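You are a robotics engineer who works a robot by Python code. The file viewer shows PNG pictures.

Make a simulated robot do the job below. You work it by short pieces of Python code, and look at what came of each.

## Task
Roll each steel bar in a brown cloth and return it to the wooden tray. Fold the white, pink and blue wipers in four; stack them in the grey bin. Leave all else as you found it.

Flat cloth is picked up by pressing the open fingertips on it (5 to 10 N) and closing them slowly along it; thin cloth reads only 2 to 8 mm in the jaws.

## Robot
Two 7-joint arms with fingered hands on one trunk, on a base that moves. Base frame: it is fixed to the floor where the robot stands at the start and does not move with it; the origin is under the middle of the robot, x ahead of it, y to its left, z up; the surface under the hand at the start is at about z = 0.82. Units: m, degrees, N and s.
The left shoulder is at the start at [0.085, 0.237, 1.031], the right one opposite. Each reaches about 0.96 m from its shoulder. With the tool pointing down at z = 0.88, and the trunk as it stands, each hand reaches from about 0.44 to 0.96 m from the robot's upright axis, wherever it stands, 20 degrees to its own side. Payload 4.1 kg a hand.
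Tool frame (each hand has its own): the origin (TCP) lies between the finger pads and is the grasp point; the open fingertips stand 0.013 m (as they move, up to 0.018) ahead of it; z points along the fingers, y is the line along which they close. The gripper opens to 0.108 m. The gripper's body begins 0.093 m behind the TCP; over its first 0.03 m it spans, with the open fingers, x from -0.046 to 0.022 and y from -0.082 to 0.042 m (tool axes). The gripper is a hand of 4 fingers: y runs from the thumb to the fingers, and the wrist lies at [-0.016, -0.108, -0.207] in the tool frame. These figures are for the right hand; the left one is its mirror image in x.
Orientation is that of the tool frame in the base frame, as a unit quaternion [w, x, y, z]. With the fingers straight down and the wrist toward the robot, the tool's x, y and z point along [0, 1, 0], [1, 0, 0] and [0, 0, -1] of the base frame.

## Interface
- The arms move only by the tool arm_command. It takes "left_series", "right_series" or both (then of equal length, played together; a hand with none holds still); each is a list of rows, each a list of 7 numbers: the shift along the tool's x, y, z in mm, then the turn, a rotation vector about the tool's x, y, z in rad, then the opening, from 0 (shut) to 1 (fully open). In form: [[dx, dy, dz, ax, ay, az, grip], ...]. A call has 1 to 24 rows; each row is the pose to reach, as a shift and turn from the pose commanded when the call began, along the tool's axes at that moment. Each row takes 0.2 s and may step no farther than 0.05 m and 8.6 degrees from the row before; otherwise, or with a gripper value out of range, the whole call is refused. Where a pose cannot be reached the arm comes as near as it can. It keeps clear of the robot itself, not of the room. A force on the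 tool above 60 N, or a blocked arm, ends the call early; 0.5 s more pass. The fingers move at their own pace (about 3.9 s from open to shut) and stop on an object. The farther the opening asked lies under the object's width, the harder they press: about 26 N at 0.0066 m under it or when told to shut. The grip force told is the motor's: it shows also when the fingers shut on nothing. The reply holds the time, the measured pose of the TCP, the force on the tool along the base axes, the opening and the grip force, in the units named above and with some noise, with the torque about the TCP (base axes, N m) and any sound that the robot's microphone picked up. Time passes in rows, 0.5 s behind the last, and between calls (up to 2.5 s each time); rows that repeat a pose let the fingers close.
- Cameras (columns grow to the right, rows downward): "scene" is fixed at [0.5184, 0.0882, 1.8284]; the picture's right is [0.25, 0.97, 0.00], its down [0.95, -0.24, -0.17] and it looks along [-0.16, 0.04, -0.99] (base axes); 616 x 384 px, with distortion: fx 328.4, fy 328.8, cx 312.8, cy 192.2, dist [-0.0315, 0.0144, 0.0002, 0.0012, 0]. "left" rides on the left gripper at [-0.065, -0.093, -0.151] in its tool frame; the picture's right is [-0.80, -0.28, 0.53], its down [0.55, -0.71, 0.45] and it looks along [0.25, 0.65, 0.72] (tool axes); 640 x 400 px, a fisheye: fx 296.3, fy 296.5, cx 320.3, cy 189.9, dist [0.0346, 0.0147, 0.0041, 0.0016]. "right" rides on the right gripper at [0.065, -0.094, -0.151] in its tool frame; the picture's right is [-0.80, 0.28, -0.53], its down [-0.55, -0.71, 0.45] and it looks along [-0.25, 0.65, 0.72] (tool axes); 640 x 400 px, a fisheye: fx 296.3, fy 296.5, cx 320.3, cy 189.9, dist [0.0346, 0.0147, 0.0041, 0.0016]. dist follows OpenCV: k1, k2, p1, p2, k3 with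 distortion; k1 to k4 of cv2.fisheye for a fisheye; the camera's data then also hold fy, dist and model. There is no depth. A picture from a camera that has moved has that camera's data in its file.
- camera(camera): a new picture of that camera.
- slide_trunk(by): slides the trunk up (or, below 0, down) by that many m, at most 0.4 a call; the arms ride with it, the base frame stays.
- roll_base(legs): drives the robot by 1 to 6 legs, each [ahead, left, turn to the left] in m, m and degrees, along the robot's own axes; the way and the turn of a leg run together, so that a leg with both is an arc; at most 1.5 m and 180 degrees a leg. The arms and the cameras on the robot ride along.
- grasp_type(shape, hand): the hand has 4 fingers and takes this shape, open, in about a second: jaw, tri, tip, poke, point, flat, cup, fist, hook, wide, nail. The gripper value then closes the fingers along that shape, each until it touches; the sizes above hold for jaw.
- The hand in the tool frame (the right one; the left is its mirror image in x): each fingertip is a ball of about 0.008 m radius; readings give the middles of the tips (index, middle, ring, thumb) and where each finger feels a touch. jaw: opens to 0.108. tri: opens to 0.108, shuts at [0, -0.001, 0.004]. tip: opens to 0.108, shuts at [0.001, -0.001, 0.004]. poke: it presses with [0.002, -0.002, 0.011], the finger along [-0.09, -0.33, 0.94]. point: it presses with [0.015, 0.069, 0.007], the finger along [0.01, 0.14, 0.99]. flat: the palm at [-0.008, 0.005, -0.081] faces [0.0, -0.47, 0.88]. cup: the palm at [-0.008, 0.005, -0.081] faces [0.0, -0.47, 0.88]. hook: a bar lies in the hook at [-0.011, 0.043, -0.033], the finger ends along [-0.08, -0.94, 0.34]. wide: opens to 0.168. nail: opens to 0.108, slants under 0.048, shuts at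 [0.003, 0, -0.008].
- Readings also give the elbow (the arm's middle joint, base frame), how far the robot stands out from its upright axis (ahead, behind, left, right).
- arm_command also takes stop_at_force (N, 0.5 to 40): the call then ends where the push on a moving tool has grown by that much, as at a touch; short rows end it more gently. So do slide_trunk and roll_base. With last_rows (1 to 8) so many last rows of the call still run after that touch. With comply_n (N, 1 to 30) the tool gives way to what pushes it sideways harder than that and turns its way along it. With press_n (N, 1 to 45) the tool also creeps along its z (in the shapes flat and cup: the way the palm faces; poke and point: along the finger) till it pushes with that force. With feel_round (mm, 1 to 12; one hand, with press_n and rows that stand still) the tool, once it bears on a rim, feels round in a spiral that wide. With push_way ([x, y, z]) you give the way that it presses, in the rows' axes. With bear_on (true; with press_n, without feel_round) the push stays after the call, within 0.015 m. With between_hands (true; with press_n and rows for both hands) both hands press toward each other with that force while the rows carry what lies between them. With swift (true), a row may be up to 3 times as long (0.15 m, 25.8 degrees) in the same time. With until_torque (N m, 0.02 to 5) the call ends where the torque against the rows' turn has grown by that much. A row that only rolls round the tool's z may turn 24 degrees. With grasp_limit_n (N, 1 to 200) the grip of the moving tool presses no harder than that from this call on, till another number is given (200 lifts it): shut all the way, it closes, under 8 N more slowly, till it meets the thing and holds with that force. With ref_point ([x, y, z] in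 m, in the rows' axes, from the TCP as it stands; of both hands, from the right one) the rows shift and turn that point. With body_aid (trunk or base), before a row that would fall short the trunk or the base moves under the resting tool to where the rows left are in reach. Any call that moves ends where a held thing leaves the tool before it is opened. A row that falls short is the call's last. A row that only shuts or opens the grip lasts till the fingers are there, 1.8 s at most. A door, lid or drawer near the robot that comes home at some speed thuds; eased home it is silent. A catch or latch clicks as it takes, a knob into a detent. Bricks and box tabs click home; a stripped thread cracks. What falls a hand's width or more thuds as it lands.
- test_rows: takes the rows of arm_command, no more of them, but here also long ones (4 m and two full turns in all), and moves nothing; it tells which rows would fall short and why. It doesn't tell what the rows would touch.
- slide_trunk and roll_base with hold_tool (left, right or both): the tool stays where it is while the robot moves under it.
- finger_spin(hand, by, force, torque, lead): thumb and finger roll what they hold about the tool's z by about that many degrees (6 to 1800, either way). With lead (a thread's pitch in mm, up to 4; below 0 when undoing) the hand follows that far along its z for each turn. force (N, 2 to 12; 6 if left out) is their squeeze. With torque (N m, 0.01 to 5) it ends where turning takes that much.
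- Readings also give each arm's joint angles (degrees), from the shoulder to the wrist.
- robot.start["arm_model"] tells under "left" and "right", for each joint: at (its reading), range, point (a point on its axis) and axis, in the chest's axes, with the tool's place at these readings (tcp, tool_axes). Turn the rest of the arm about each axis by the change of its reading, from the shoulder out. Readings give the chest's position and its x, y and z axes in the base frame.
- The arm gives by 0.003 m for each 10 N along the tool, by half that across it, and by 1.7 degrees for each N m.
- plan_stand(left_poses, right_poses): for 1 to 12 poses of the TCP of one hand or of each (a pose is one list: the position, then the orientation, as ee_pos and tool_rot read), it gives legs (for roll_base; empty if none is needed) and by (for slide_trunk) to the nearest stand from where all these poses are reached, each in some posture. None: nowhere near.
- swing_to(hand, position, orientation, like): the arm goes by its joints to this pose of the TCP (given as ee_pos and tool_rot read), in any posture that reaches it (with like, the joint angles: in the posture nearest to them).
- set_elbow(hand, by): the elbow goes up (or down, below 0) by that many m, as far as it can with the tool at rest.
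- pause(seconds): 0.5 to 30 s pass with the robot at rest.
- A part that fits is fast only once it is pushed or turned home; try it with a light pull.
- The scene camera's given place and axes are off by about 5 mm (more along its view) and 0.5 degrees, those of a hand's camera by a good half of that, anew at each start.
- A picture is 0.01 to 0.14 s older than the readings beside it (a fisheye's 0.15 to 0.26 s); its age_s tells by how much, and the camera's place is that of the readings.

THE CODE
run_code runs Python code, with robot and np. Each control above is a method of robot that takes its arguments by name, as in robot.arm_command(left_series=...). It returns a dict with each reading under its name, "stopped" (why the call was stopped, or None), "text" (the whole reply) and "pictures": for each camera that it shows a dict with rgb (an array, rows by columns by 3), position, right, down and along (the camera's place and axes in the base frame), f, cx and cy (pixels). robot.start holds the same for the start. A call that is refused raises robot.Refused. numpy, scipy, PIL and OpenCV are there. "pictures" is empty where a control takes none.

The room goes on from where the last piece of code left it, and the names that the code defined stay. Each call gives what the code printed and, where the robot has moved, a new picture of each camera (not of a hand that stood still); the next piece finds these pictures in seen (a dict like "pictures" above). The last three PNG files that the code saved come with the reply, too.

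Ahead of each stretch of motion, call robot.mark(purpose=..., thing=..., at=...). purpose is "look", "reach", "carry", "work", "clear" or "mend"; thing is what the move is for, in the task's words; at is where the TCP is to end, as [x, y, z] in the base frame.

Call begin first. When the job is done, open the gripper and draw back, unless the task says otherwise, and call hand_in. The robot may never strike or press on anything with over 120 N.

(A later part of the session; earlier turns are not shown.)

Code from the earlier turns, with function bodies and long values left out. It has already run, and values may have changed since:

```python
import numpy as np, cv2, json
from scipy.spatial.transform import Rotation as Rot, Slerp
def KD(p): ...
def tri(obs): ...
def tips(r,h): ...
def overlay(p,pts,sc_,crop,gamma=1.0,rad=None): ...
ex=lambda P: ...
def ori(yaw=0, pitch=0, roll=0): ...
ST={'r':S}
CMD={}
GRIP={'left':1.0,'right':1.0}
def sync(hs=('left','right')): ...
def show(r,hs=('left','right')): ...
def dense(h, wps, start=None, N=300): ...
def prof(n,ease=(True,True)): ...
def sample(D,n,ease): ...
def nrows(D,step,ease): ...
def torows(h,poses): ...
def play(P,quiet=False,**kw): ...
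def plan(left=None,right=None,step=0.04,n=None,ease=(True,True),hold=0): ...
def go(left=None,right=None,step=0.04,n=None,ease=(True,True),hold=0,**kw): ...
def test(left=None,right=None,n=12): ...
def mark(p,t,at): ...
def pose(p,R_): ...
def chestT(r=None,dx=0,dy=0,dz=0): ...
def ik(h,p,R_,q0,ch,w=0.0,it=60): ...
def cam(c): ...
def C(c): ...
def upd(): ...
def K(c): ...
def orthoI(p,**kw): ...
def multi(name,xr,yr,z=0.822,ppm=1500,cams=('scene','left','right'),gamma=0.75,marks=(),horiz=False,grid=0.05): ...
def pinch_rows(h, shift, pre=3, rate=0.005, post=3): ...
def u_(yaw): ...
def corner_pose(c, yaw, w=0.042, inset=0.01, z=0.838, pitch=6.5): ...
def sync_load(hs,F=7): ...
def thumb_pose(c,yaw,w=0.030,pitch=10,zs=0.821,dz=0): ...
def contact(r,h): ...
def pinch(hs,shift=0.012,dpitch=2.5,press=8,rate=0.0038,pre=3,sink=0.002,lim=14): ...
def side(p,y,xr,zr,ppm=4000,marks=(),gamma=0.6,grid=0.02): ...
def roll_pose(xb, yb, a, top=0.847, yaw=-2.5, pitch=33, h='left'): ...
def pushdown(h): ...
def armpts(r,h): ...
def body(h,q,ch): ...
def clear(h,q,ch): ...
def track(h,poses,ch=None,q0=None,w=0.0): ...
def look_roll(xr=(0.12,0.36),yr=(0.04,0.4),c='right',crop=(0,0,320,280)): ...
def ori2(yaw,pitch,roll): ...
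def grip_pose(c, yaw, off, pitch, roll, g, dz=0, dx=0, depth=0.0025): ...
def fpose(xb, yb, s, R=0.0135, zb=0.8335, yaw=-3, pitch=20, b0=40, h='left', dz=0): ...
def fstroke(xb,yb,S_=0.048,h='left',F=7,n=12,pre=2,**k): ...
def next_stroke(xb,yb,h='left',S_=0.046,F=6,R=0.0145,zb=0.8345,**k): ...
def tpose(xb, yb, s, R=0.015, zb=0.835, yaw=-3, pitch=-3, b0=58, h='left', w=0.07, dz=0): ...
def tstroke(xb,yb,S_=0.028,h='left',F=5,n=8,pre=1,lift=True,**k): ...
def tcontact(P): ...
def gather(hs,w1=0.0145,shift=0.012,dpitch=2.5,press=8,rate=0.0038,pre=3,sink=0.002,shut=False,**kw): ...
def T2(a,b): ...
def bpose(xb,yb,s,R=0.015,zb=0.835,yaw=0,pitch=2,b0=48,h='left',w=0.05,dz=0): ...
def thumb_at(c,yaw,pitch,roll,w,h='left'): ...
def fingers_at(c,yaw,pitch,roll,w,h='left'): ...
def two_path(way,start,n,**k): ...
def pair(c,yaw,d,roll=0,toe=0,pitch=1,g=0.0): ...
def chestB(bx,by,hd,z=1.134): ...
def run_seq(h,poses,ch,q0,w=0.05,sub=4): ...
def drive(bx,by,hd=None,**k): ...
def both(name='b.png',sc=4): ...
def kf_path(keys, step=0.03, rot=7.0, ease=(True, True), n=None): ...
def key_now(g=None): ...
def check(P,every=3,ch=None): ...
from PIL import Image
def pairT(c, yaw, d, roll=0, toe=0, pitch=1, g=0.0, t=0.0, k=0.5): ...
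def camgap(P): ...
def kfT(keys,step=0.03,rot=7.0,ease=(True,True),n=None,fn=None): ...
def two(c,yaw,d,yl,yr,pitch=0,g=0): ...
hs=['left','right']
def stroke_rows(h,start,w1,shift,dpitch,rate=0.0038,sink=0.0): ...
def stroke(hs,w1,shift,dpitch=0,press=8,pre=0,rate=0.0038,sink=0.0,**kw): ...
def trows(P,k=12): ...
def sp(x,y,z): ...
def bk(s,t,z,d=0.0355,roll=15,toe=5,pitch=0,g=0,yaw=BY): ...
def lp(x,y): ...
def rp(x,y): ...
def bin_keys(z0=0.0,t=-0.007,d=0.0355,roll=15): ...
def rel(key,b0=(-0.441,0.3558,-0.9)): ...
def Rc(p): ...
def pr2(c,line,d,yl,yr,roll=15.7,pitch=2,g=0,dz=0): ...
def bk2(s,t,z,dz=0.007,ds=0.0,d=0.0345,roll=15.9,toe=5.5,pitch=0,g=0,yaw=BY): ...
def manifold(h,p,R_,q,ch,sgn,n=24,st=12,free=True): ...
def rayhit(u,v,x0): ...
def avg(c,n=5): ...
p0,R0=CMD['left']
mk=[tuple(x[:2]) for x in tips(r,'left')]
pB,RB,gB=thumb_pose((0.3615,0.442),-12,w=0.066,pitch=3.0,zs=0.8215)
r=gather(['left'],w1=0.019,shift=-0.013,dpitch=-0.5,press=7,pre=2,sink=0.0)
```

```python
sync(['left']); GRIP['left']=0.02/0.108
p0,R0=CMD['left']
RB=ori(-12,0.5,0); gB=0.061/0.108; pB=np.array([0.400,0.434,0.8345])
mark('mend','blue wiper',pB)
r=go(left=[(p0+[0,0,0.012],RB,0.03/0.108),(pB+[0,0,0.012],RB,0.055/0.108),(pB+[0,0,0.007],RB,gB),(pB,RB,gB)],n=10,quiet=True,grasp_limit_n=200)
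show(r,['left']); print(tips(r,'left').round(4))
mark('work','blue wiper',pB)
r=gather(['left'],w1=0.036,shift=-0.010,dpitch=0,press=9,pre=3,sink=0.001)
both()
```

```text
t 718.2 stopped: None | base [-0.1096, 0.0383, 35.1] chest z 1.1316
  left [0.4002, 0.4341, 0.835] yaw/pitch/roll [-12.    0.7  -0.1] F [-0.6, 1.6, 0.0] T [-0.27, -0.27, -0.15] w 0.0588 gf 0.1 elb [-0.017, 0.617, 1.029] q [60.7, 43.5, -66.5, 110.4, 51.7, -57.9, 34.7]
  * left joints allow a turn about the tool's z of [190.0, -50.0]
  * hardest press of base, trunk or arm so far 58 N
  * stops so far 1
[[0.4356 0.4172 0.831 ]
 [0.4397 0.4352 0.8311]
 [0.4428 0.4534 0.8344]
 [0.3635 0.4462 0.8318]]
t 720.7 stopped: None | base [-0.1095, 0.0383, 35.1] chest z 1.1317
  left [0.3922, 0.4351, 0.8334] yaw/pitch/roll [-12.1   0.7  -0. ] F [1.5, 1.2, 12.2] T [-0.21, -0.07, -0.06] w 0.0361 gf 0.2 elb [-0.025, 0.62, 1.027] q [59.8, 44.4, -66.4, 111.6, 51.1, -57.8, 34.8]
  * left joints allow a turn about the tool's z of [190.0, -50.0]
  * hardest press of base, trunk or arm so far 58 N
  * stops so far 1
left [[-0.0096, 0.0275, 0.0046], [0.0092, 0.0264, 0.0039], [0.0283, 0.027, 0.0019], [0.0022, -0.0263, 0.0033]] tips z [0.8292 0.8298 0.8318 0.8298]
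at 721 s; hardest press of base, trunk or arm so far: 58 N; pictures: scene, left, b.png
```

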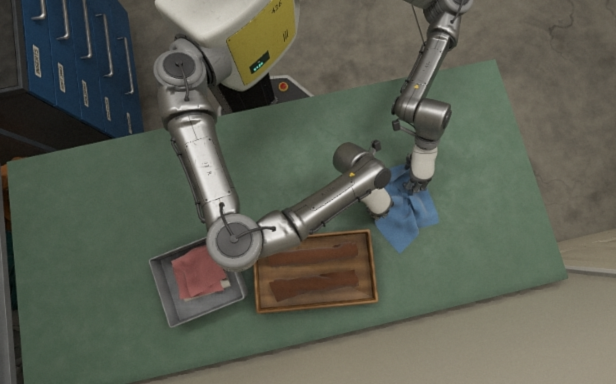

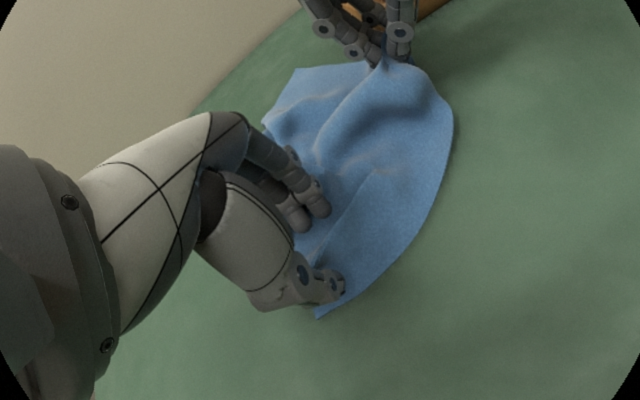

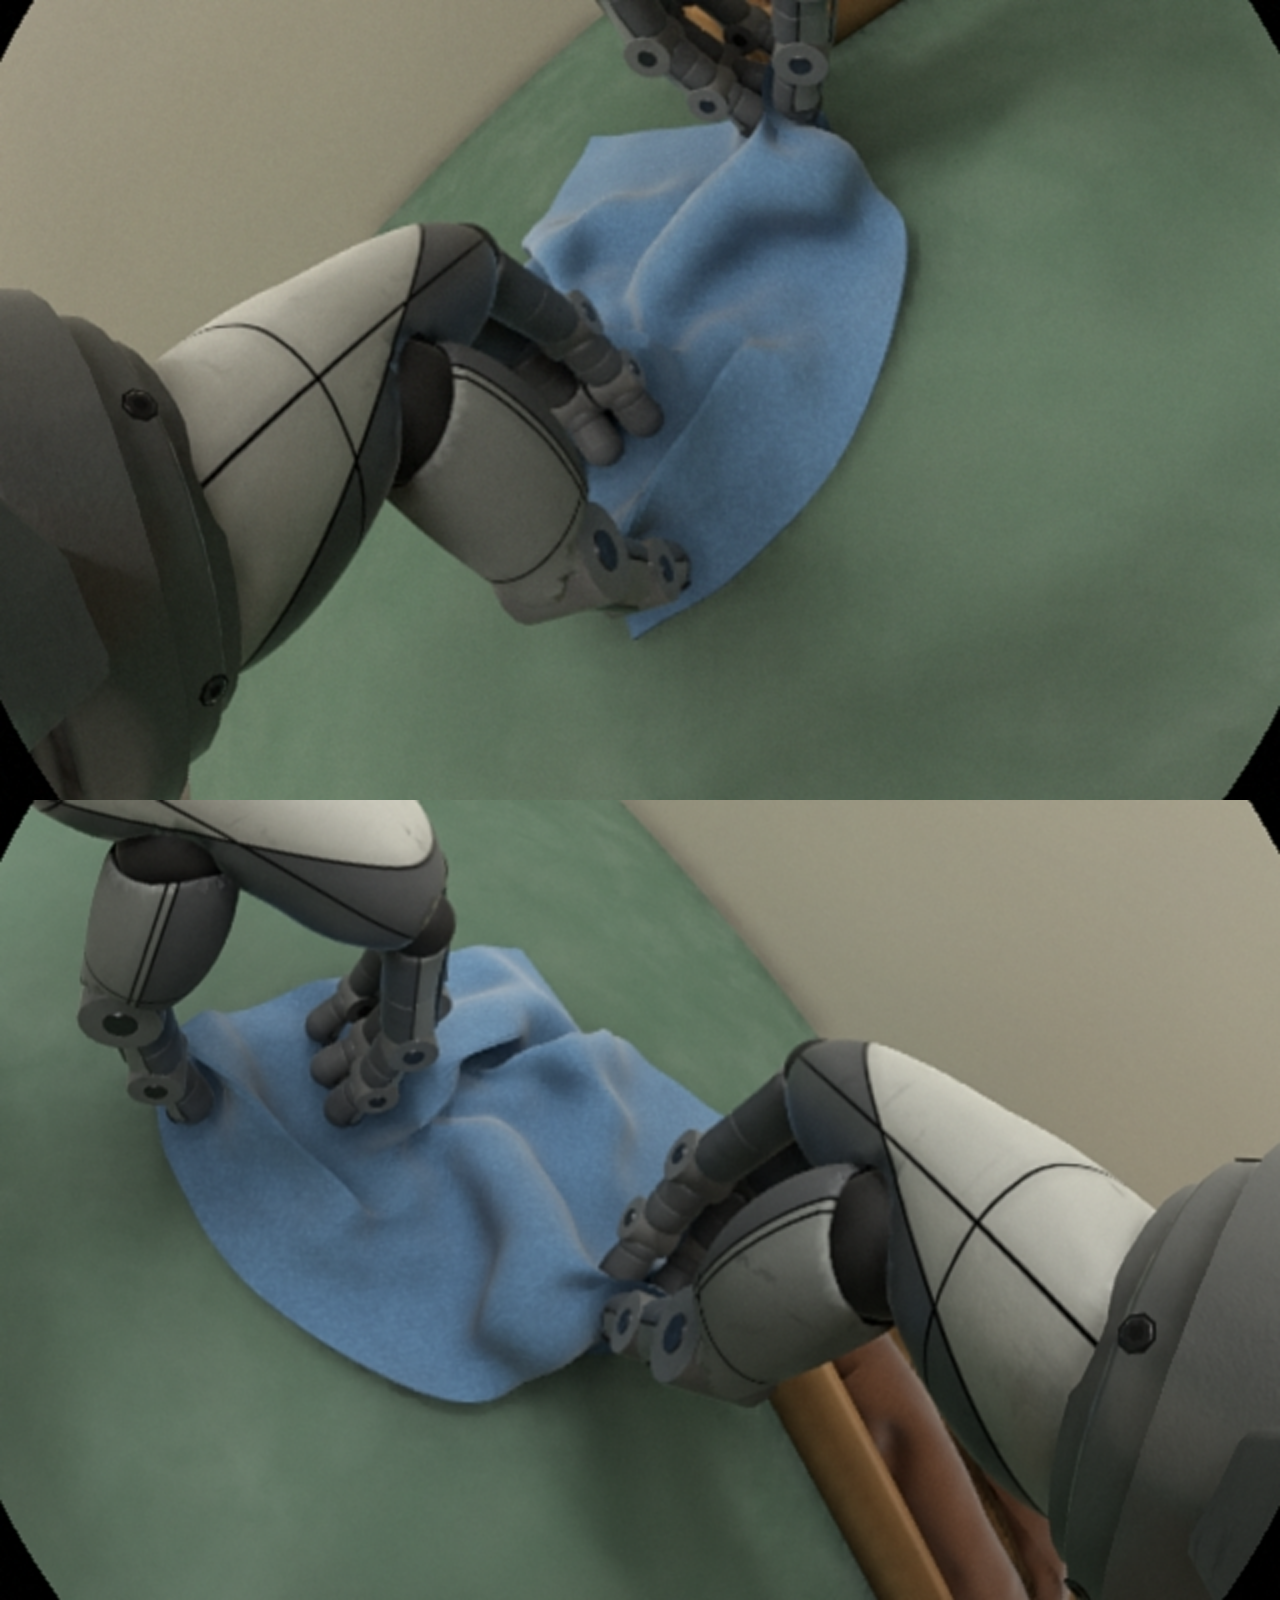

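```python
r=gather(['left'],w1=0.018,shift=-0.009,dpitch=0,press=9,pre=0,sink=0.0005)
both()
```

```text
t 722.5 stopped: None | base [-0.1095, 0.0383, 35.1] chest z 1.1317
  left [0.384, 0.437, 0.8314] yaw/pitch/roll [-12.1   1.2   0. ] F [2.0, 2.0, 9.1] T [-0.36, -0.35, -0.17] w 0.0142 gf 4.3 elb [-0.034, 0.623, 1.024] q [58.7, 45.5, -66.1, 113.1, 50.2, -57.4, 35.1]
  * left joints allow a turn about the tool's z of [200.0, -60.0]
  * hardest press of base, trunk or arm so far 58 N
  * stops so far 1
left [[-0.0074, 0.0106, 0.0029], [0.0111, 0.0115, 0.0023], [0.0274, 0.0095, 0.0009], [-0.0021, -0.005, -0.0002]] tips z [0.8287 0.8294 0.8307 0.8315]
at 723 s; hardest press of base, trunk or arm so far: 58 N; pictures: scene, left, b.png
```

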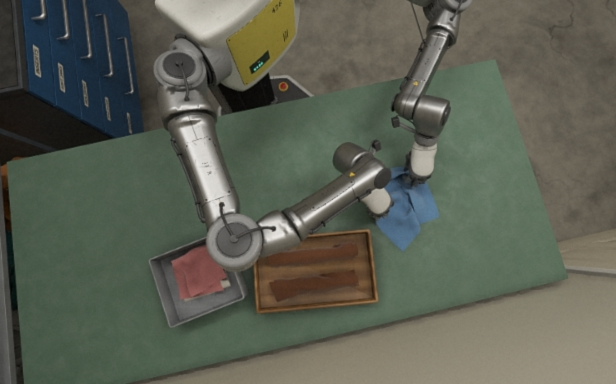

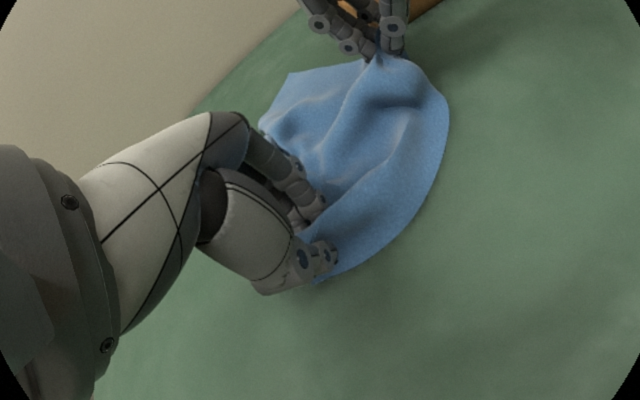

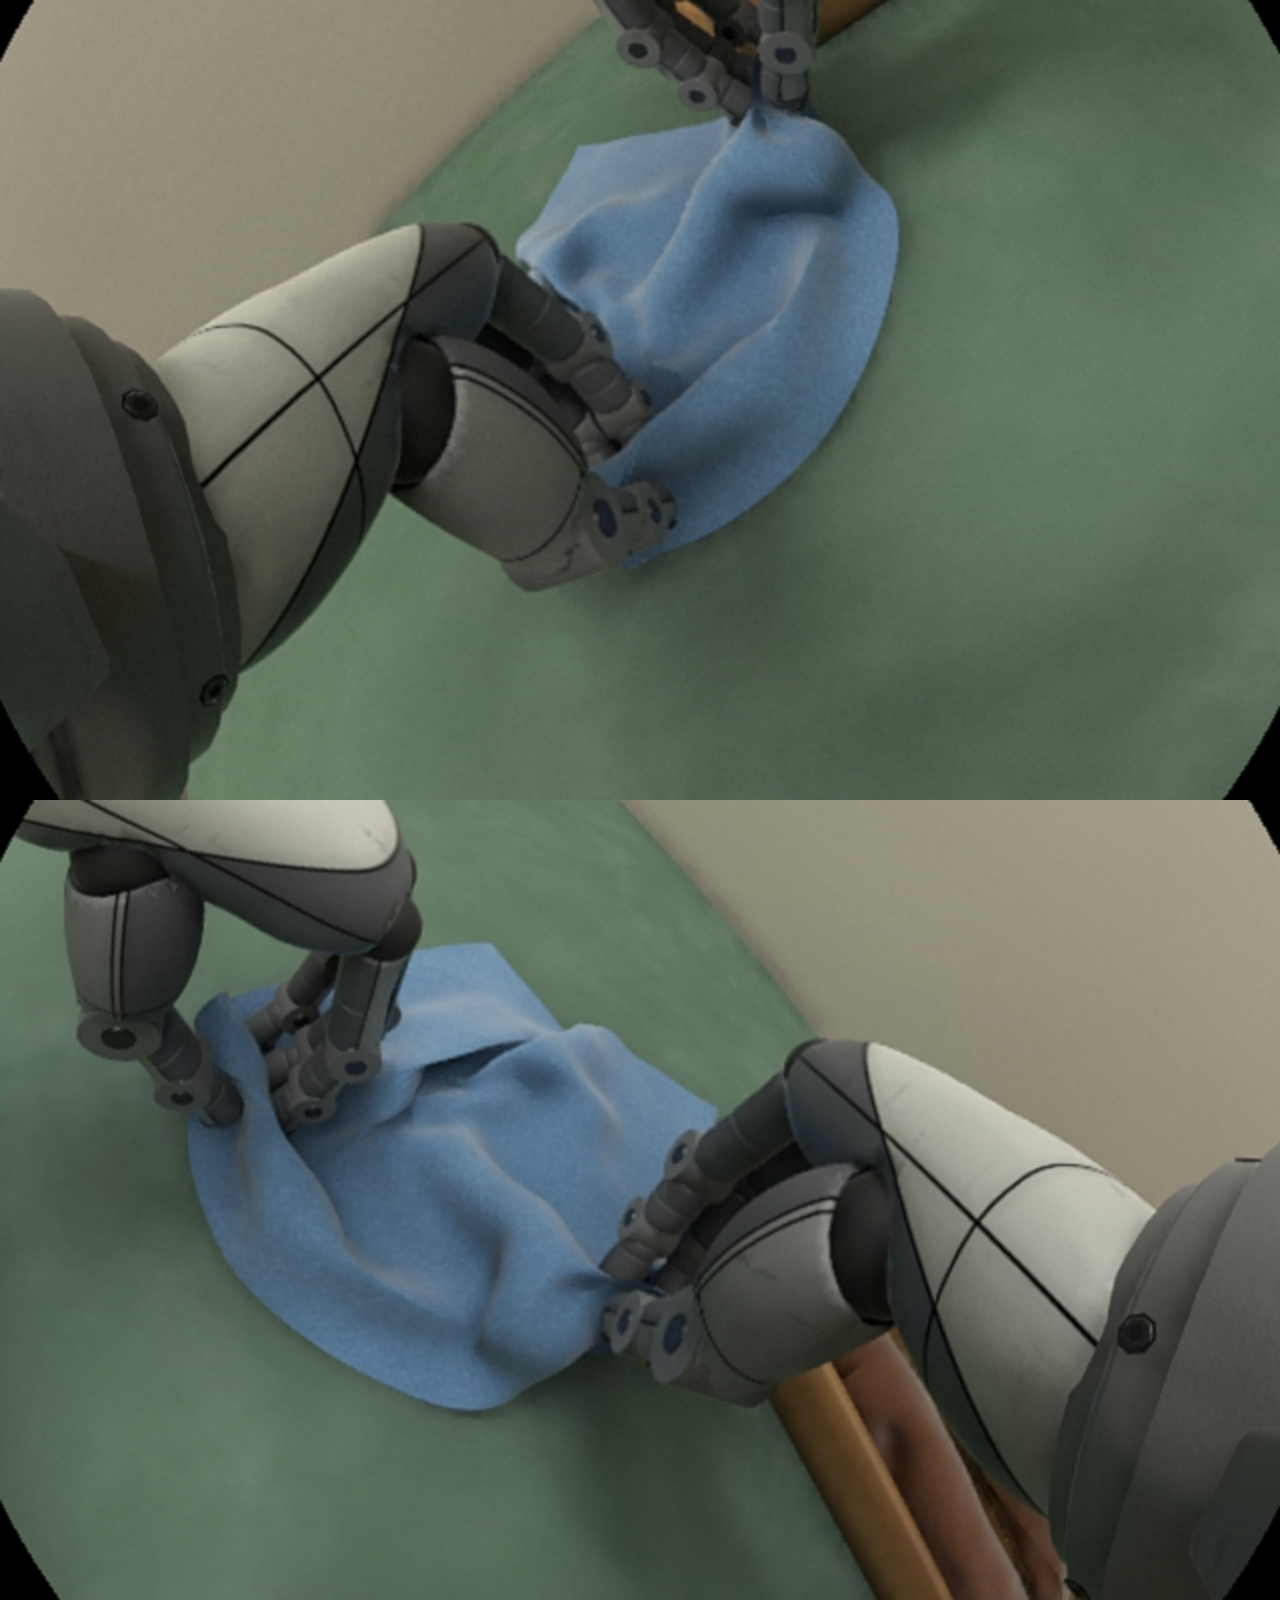

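```python
r=gather(['left'],w1=0.018,shift=0.0,dpitch=0.3,press=6,pre=0,sink=0.0,shut=True,grasp_limit_n=14)
bx,by,bh=ST['r']['robot x, y, heading']
def fk_(f,l,z,dy=0,d=0.097,roll=0,toe=0,pitch=0,g=0): 
    return [*(np.array([bx,by,z])+u_(bh)*f+u_(bh+90)*l),bh+dy,d,roll,toe,pitch,g]
def kp(k): return pair(k[:3],*k[3:])
KW=[kp(fk_(0.635,-0.015,0.885,-6,0.08,0,10,2)),kp(fk_(0.69,0.012,0.96,-2,0.09,0,4,2)),kp(fk_(0.78,0.035,1.035,0,0.096,0,0,5)),kp(fk_(0.84,0.04,1.055,0,0.097,0,0,8))]
l0=(CMD['left'][0]+[0,0,0.02],ori(-8,1.5,0),0); r0=(CMD['right'][0]+[0,0,0.004],CMD['right'][1],0)
P=plan(left=[l0]+[w[0] for w in KW],right=[r0]+[w[1] for w in KW],step=0.03)
print(len(P['left']),camgap(P)); check(P,every=3); trows(P)
```

```text
t 724.4 stopped: None | base [-0.1096, 0.0383, 35.1] chest z 1.1316
  left [0.3826, 0.4376, 0.8319] yaw/pitch/roll [-12.1   0.9   0. ] F [1.2, 1.5, 6.2] T [-0.39, -0.22, -0.19] w 0.0084 gf 14.1 elb [-0.035, 0.623, 1.025] q [58.8, 45.6, -66.1, 113.3, 50.5, -57.7, 35.1]
  * left_mean force [1.19, 1.39, 6.29]
  * right_mean force [-1.2, 0.71, 0.17]
  * left joints allow a turn about the tool's z of [200.0, -60.0]
  * hardest press of base, trunk or arm so far 58 N
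  * stops so far 1
left [[-0.0087, 0.0086, 0.0033], [0.0089, 0.0089, 0.0034], [0.0267, 0.0062, 0.0012], [-0.0024, -0.0056, 0.0007]] tips z [0.8287 0.8286 0.8308 0.8311]
18 0.061024982650150356
left err 0.0000 margin [(27, 3), (25, 3), (26, 3), (31, 5), (34, 5), (40, 5), (43, 5)] clear 0.154 [ 84.  43. -66.  82.  53. -72.  60.]
right err 0.0000 margin [(35, 3), (39, 3), (48, 5), (51, 5), (46, 3), (35, 3), (35, 3)] clear 0.167 [ 103.   36.  -88.   55. -102.   58. -133.]
every row is in reach
left fingertips at the last pose, as now bent (base frame): [[0.51, 0.632, 1.052], [0.5, 0.647, 1.052], [0.487, 0.66, 1.054], [0.494, 0.629, 1.052]]
right fingertips at the last pose, as now bent (base frame): [[0.615, 0.487, 1.049], [0.626, 0.473, 1.05], [0.632, 0.455, 1.052], [0.606, 0.473, 1.049]]
at 724 s; hardest press of base, trunk or arm so far: 58 N; pictures: scene, left
```

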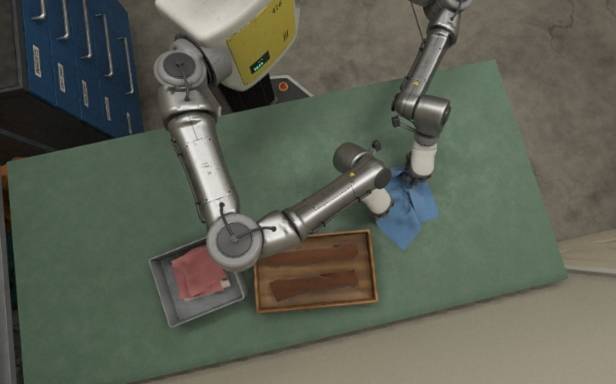

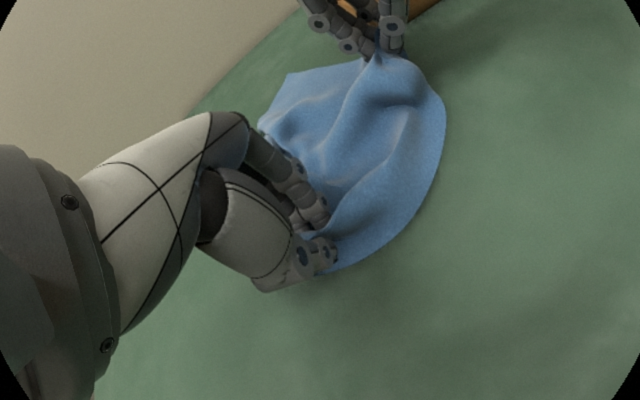

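```python
mark('work','blue wiper',fk_(0.84,0.04,1.055)[:3])
r=play(P)
both()
```

```text
t 728.5 stopped: None | base [-0.1096, 0.0383, 35.1] chest z 1.1309
  left [0.4978, 0.6338, 1.0541] yaw/pitch/roll [35.  8.  0.] F [2.9, -0.7, -0.2] T [-0.35, 0.0, -0.16] w 0.0031 gf 13.2 elb [0.051, 0.599, 1.134] q [78.8, 39.9, -55.4, 82.3, 47.4, -77.5, 55.7]
  right [0.6103, 0.4761, 1.0522] yaw/pitch/roll [35.2  7.4 -0. ] F [-3.2, 2.7, -0.4] T [0.19, -0.17, -0.03] w 0.0073 gf 13.8 elb [0.443, 0.055, 1.24] q [98.2, 35.9, -77.5, 55.4, -109.0, 62.4, -134.1]
  * left joints allow a turn about the tool's z of [80.0, -30.0]
  * right joints allow a turn about the tool's z of [60.0, -20.0]
  * hardest press of base, trunk or arm so far 58 N
  * stops so far 1
at 730 s; hardest press of base, trunk or arm so far: 58 N; pictures: scene, right, left, b.png
```

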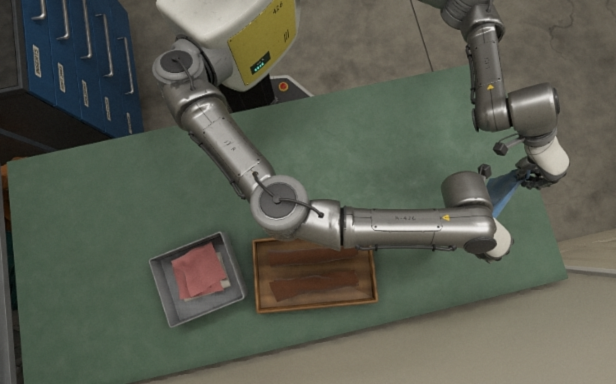

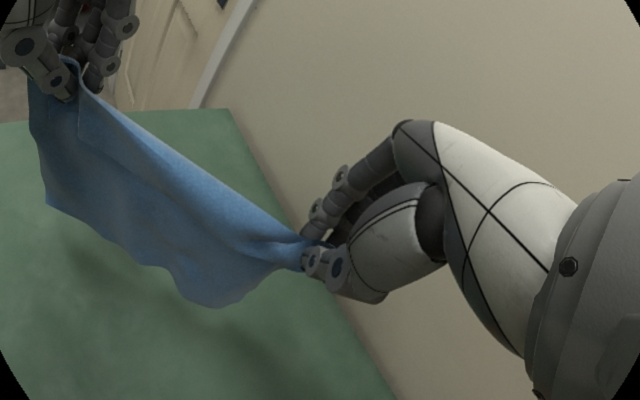

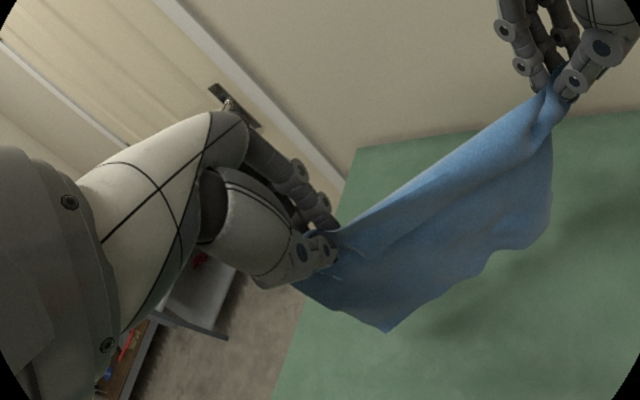

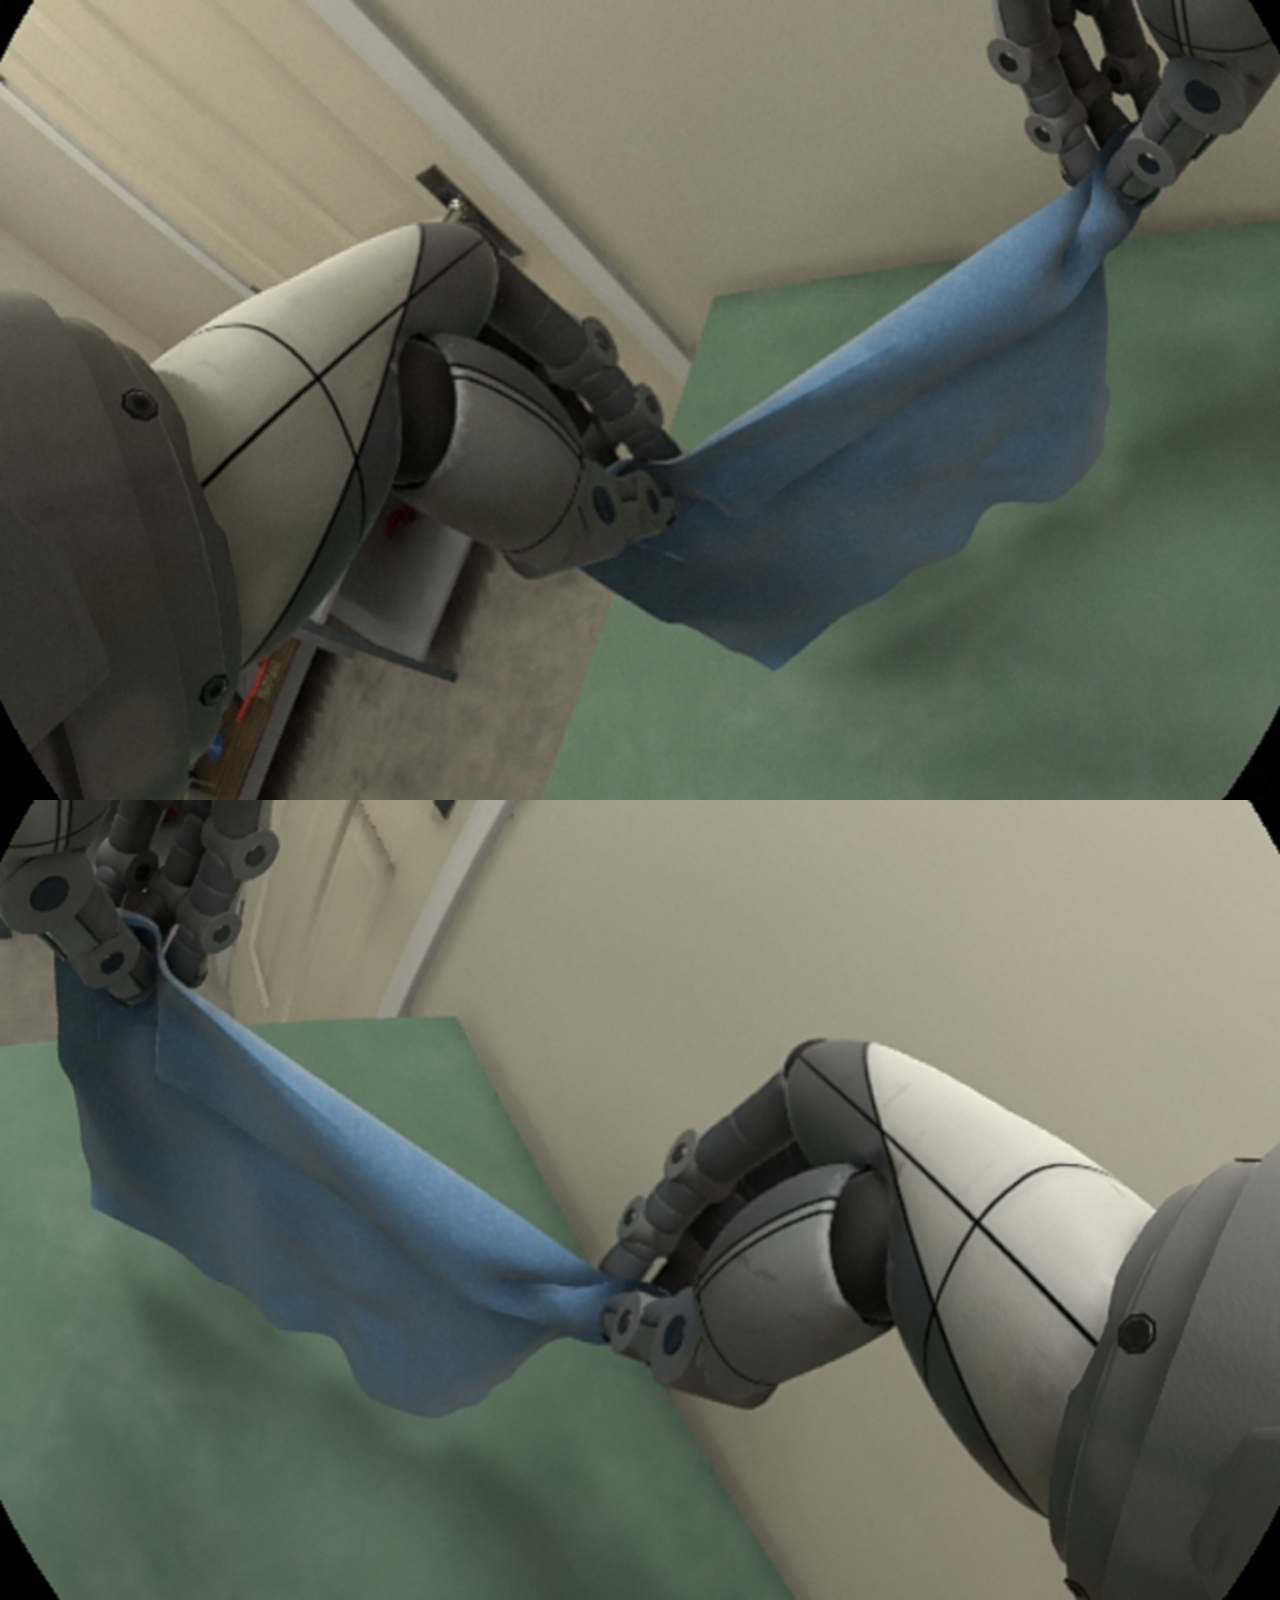

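```python
def rb(p): 
    v=np.array(p)-[bx,by,0]; return np.round([v@u_(bh),v@u_(bh+90),v[2]],3)
print(rb(tri([(K('left'),387.5,335),(K('right'),46,203.5)])[0]))
print(rb(tri([(K('left'),493,253),(K('right'),165,269)])[0]))
print(rb(tri([(K('left'),535,247),(K('right'),195,304)])[0]))
avg('left',3);avg('right',3)
Image.fromarray(np.vstack([overlay(K('left'),[],4,(280,40,600,350),0.6),overlay(K('right'),[],4,(10,40,330,320),0.6)])).save('z.png')
Image.fromarray(overlay(K('scene'),[],8,(440,130,580,280),0.7)).save('s.png')
```

```text
[0.829 0.174 0.873]
[0.857 0.026 0.856]
[ 0.848 -0.026  0.82 ]
at 730 s; hardest press of base, trunk or arm so far: 58 N; pictures: s.png
```

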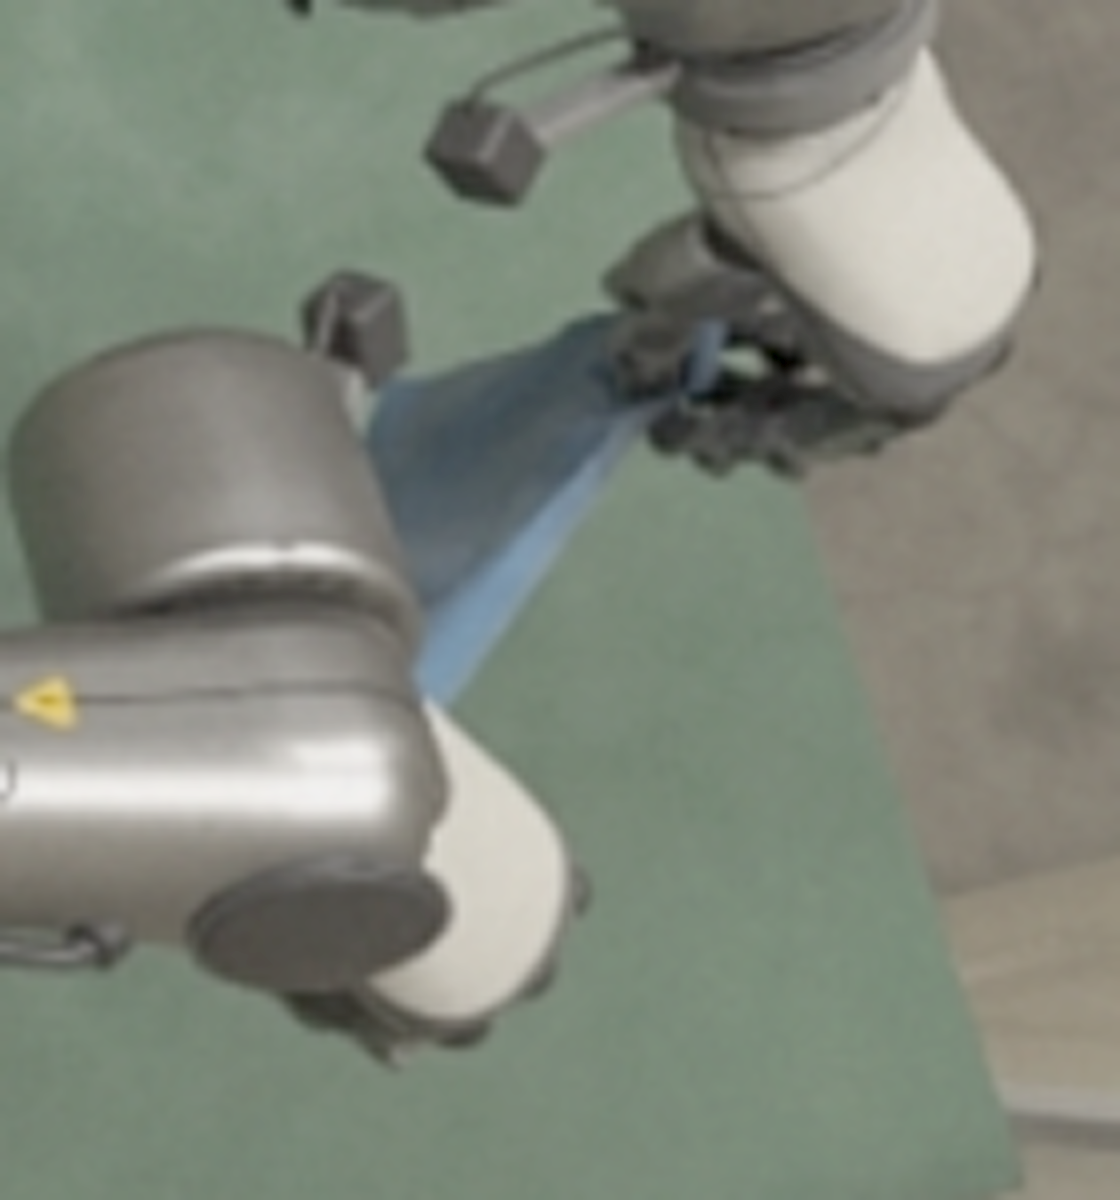

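```python
keys=[key_now(0),fk_(0.825,0.04,1.035,0,0.092,0,0,7),fk_(0.785,0.04,0.985,-2,0.091,0,0,6),fk_(0.72,0.04,0.92,-5,0.091,0,0,5),fk_(0.65,0.04,0.872,-7,0.091,0,0,4),fk_(0.575,0.04,0.85,-7,0.091,0,0,3)]
P=kf_path(keys,step=0.026); print(len(P['left']),camgap(P)); check(P,every=3)
assert camgap(P)>0.04
mark('work','blue wiper',keys[-1][:3])
r=play(P)
both()
def multiB(name,fr,lr,z=0.823,ppm=1500,cams=('scene','left','right'),gamma=0.75,grid=0.05,marks=()):
    # ortho views in the robot's own axes (ahead is up)
    ims=[]
    for c in cams:
        p=dict(K(c)); Rz=Rot.from_euler('z',-bh,degrees=True)
        p['position']=Rz.apply(np.array(p['position'])-[bx,by,0])
        for k in ('right','down','along'): p[k]=Rz.apply(np.array(p[k]))
        ims.append(orthoI(p,xr=fr,yr=lr,z=z,ppm=ppm,gamma=gamma,marks=[tuple(rb([m[0],m[1],0])[:2]) for m in marks],grid=grid))
    Image.fromarray(np.hstack(ims)).save(name)
multiB('m.png',(0.48,0.86),(-0.14,0.22),ppm=1400)
```

```text
16 0.05200961449578325
left err 0.0000 margin [(37, 5), (38, 5), (34, 3), (25, 3), (14, 3), (13, 3)] clear 0.143 [ 55.  54. -70. 131.  29. -82.  82.]
right err 0.0000 margin [(41, 3), (49, 4), (44, 4), (39, 4), (32, 3), (30, 3)] clear 0.154 [  98.   40.  -98.  114. -127.   76.  -68.]
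t 734.4 stopped: None | base [-0.1096, 0.0383, 35.1] chest z 1.1306
  left [0.2936, 0.4826, 0.8488] yaw/pitch/roll [28.3  3.2  0.3] F [0.7, 2.5, -0.9] T [-0.4, -0.08, -0.19] w 0.0032 gf 13.9 elb [-0.096, 0.631, 0.995] q [49.2, 50.7, -62.6, 130.4, 27.2, -85.9, 76.9]
  right [0.38, 0.3208, 0.8483] yaw/pitch/roll [28.   2.6 -0.2] F [-0.6, 0.8, -0.6] T [-0.02, -0.19, -0.03] w 0.0073 gf 14.2 elb [0.47, 0.007, 1.181] q [88.6, 41.4, -88.2, 113.9, -130.5, 82.4, -75.0]
  * left joints allow a turn about the tool's z of [240.0, -40.0]
  * right joints allow a turn about the tool's z of [280.0, -60.0]
  * hardest press of base, trunk or arm so far 58 N
  * stops so far 1
at 734 s; hardest press of base, trunk or arm so far: 58 N; pictures: scene, right, left, b.png, m.png
```

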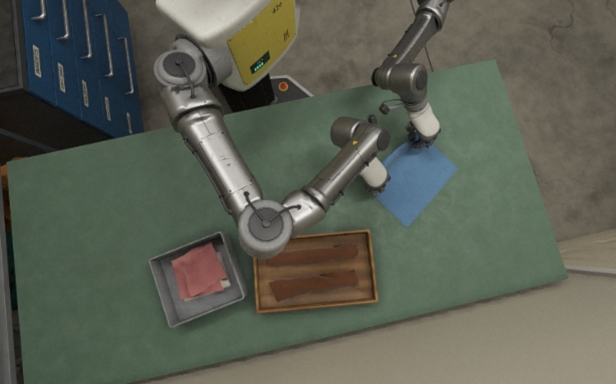

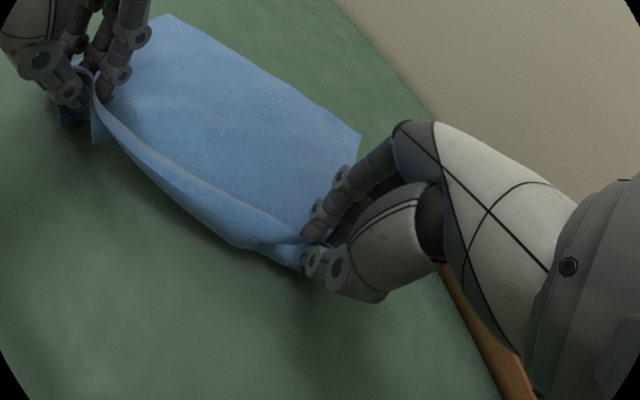

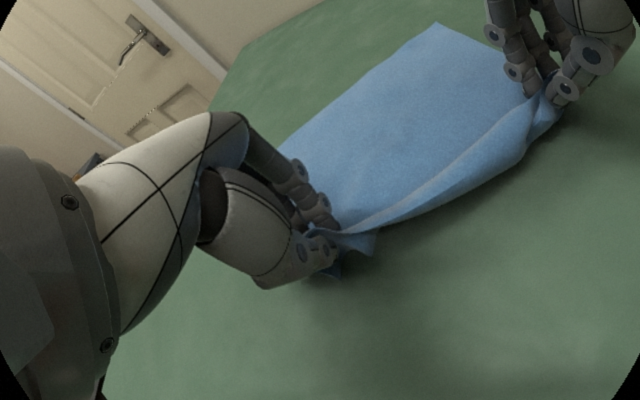

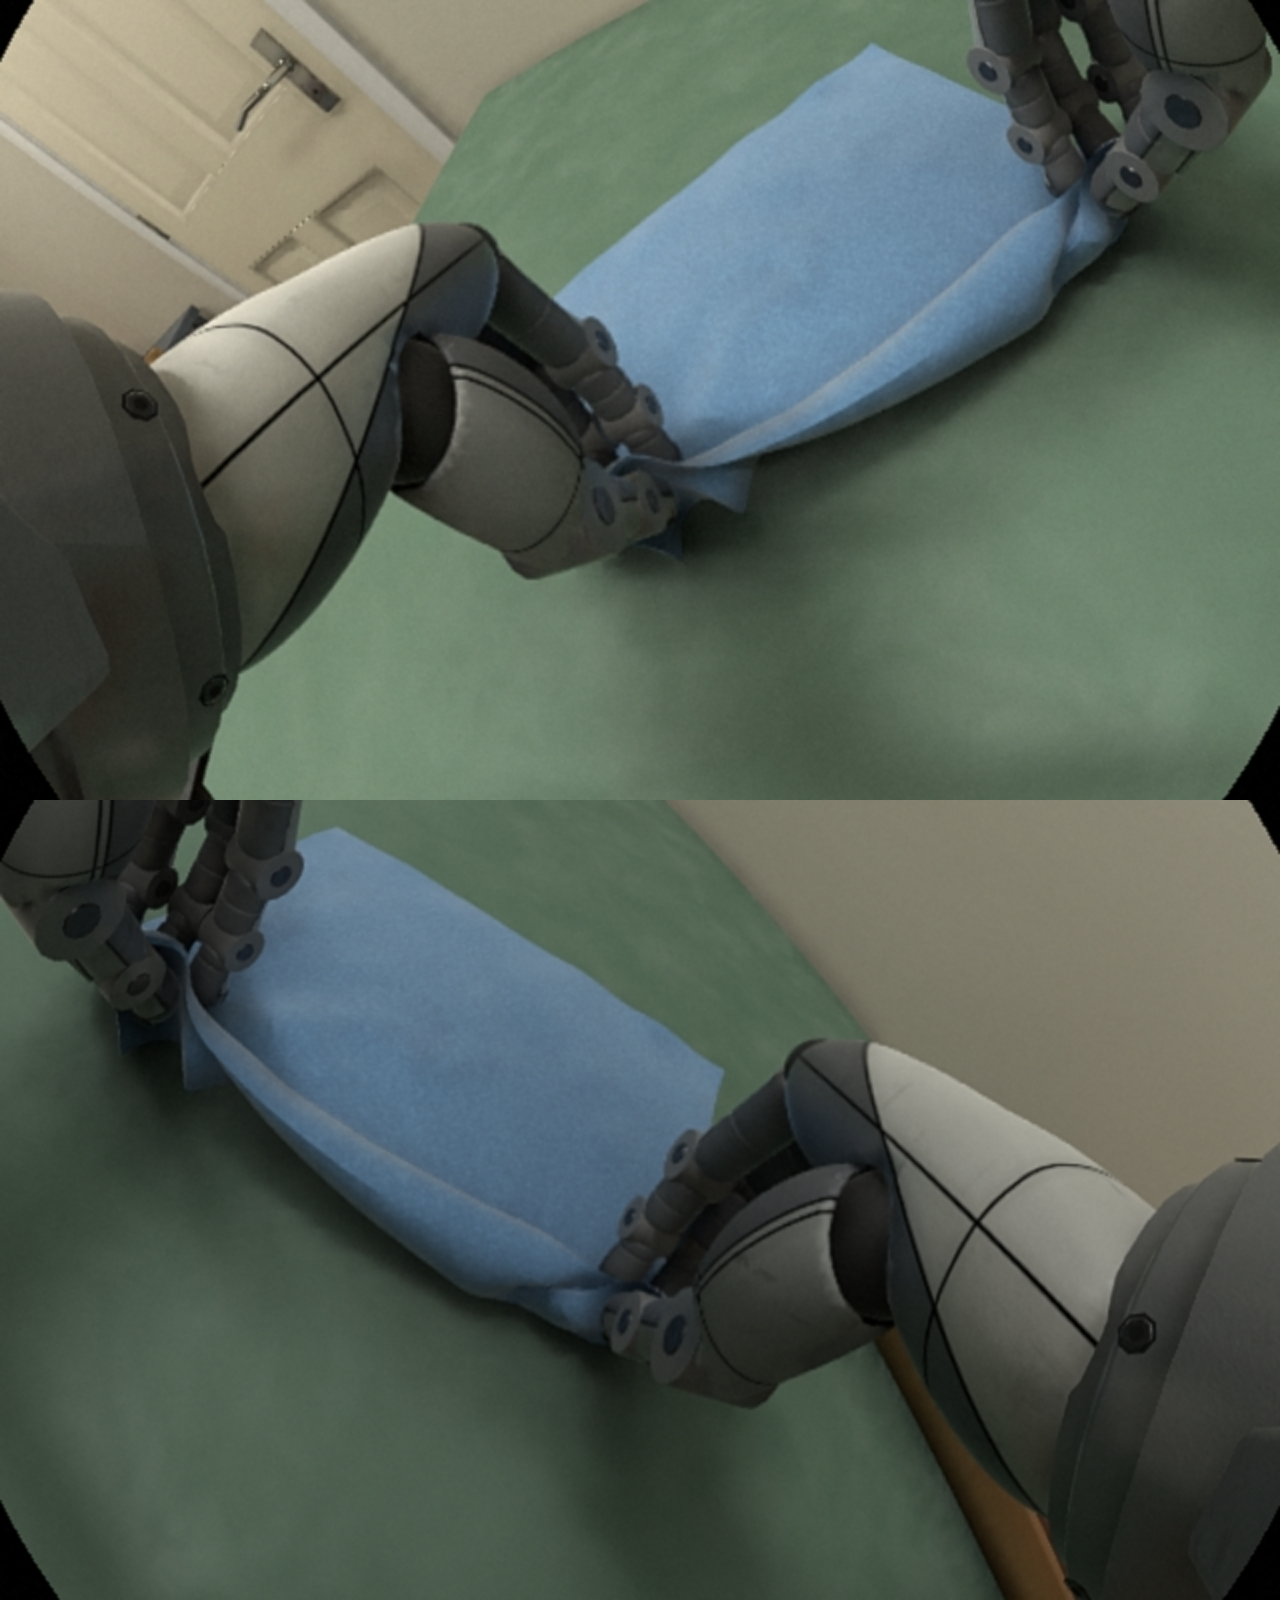

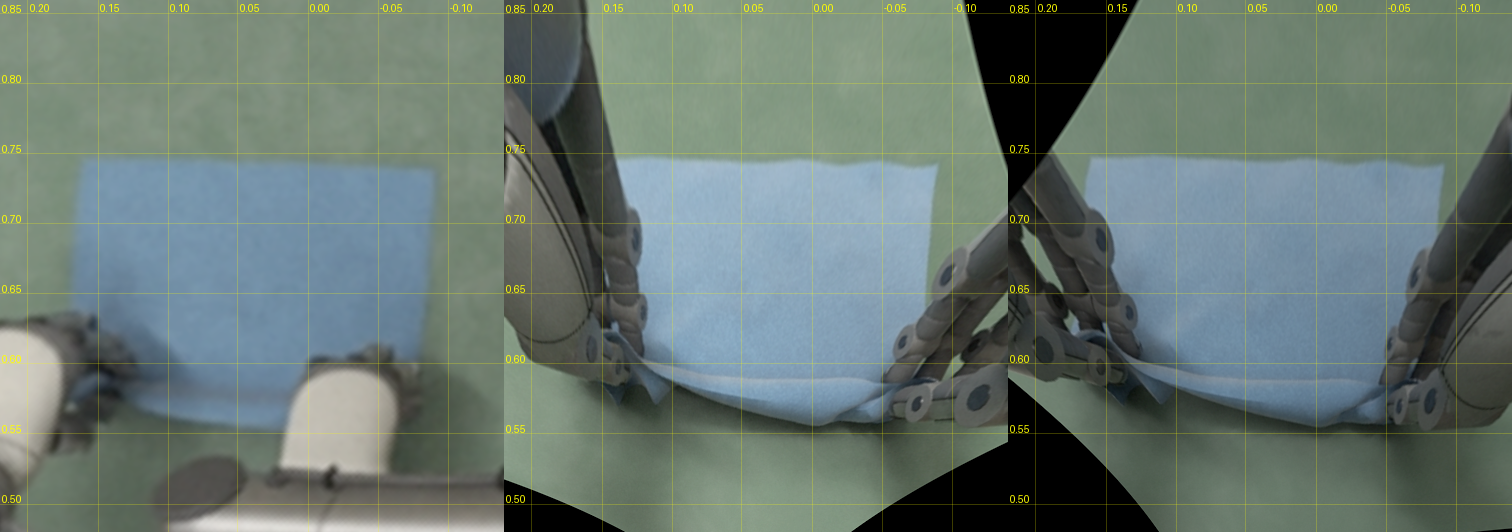

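```python
keys=[key_now(0),fk_(0.578,0.04,0.853,-7,0.091,0,0,0,0.22),fk_(0.585,0.04,0.872,-6,0.091,0,0,0,0.36),fk_(0.64,0.039,0.885,-4,0.09,0,0,3,0.55),fk_(0.725,0.038,0.872,-2,0.09,0,0,6,0.68),fk_(0.757,0.038,0.858,-2,0.09,0,0,6,0.72)]
P=kf_path(keys,step=0.026); print(len(P['left']),camgap(P),[round(x[2],2) for x in P['left']])
assert camgap(P)>0.04
mark('reach','blue wiper',keys[-1][:3])
r=play(P,grasp_limit_n=200)
both(); mk=[tips(r,h)[3] for h in hs]
multiB('m.png',(0.48,0.86),(-0.14,0.22),ppm=1400,marks=mk)
```

```text
16 0.050009999000199874 [np.float64(0.03), np.float64(0.08), np.float64(0.13), np.float64(0.19), np.float64(0.25), np.float64(0.31), np.float64(0.37), np.float64(0.42), np.float64(0.48), np.float64(0.54), np.float64(0.59), np.float64(0.63), np.float64(0.66), np.float64(0.69), np.float64(0.71), np.float64(0.72)]
t 738.1 stopped: None | base [-0.1096, 0.0383, 35.1] chest z 1.131
  left [0.4374, 0.5811, 0.8572] yaw/pitch/roll [33.1  5.7 -0. ] F [-0.7, 2.4, 0.5] T [-0.49, -0.14, -0.26] w 0.0715 gf 0.0 elb [-0.011, 0.61, 1.016] q [59.3, 41.2, -61.4, 97.9, 31.7, -72.4, 67.7]
  right [0.5369, 0.4276, 0.8551] yaw/pitch/roll [32.7  5.2 -0.3] F [-1.6, -1.0, -0.7] T [0.16, -0.01, 0.1] w 0.0742 gf 0.1 elb [0.463, 0.031, 1.167] q [87.4, 37.2, -86.7, 78.3, -126.0, 60.4, -104.5]
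  * left joints allow a turn about the tool's z of [120.0, -30.0]
  * right joints allow a turn about the tool's z of [100.0, -40.0]
  * hardest press of base, trunk or arm so far 58 N
  * stops so far 1
at 738 s; hardest press of base, trunk or arm so far: 58 N; pictures: scene, right, left, b.png, m.png
```

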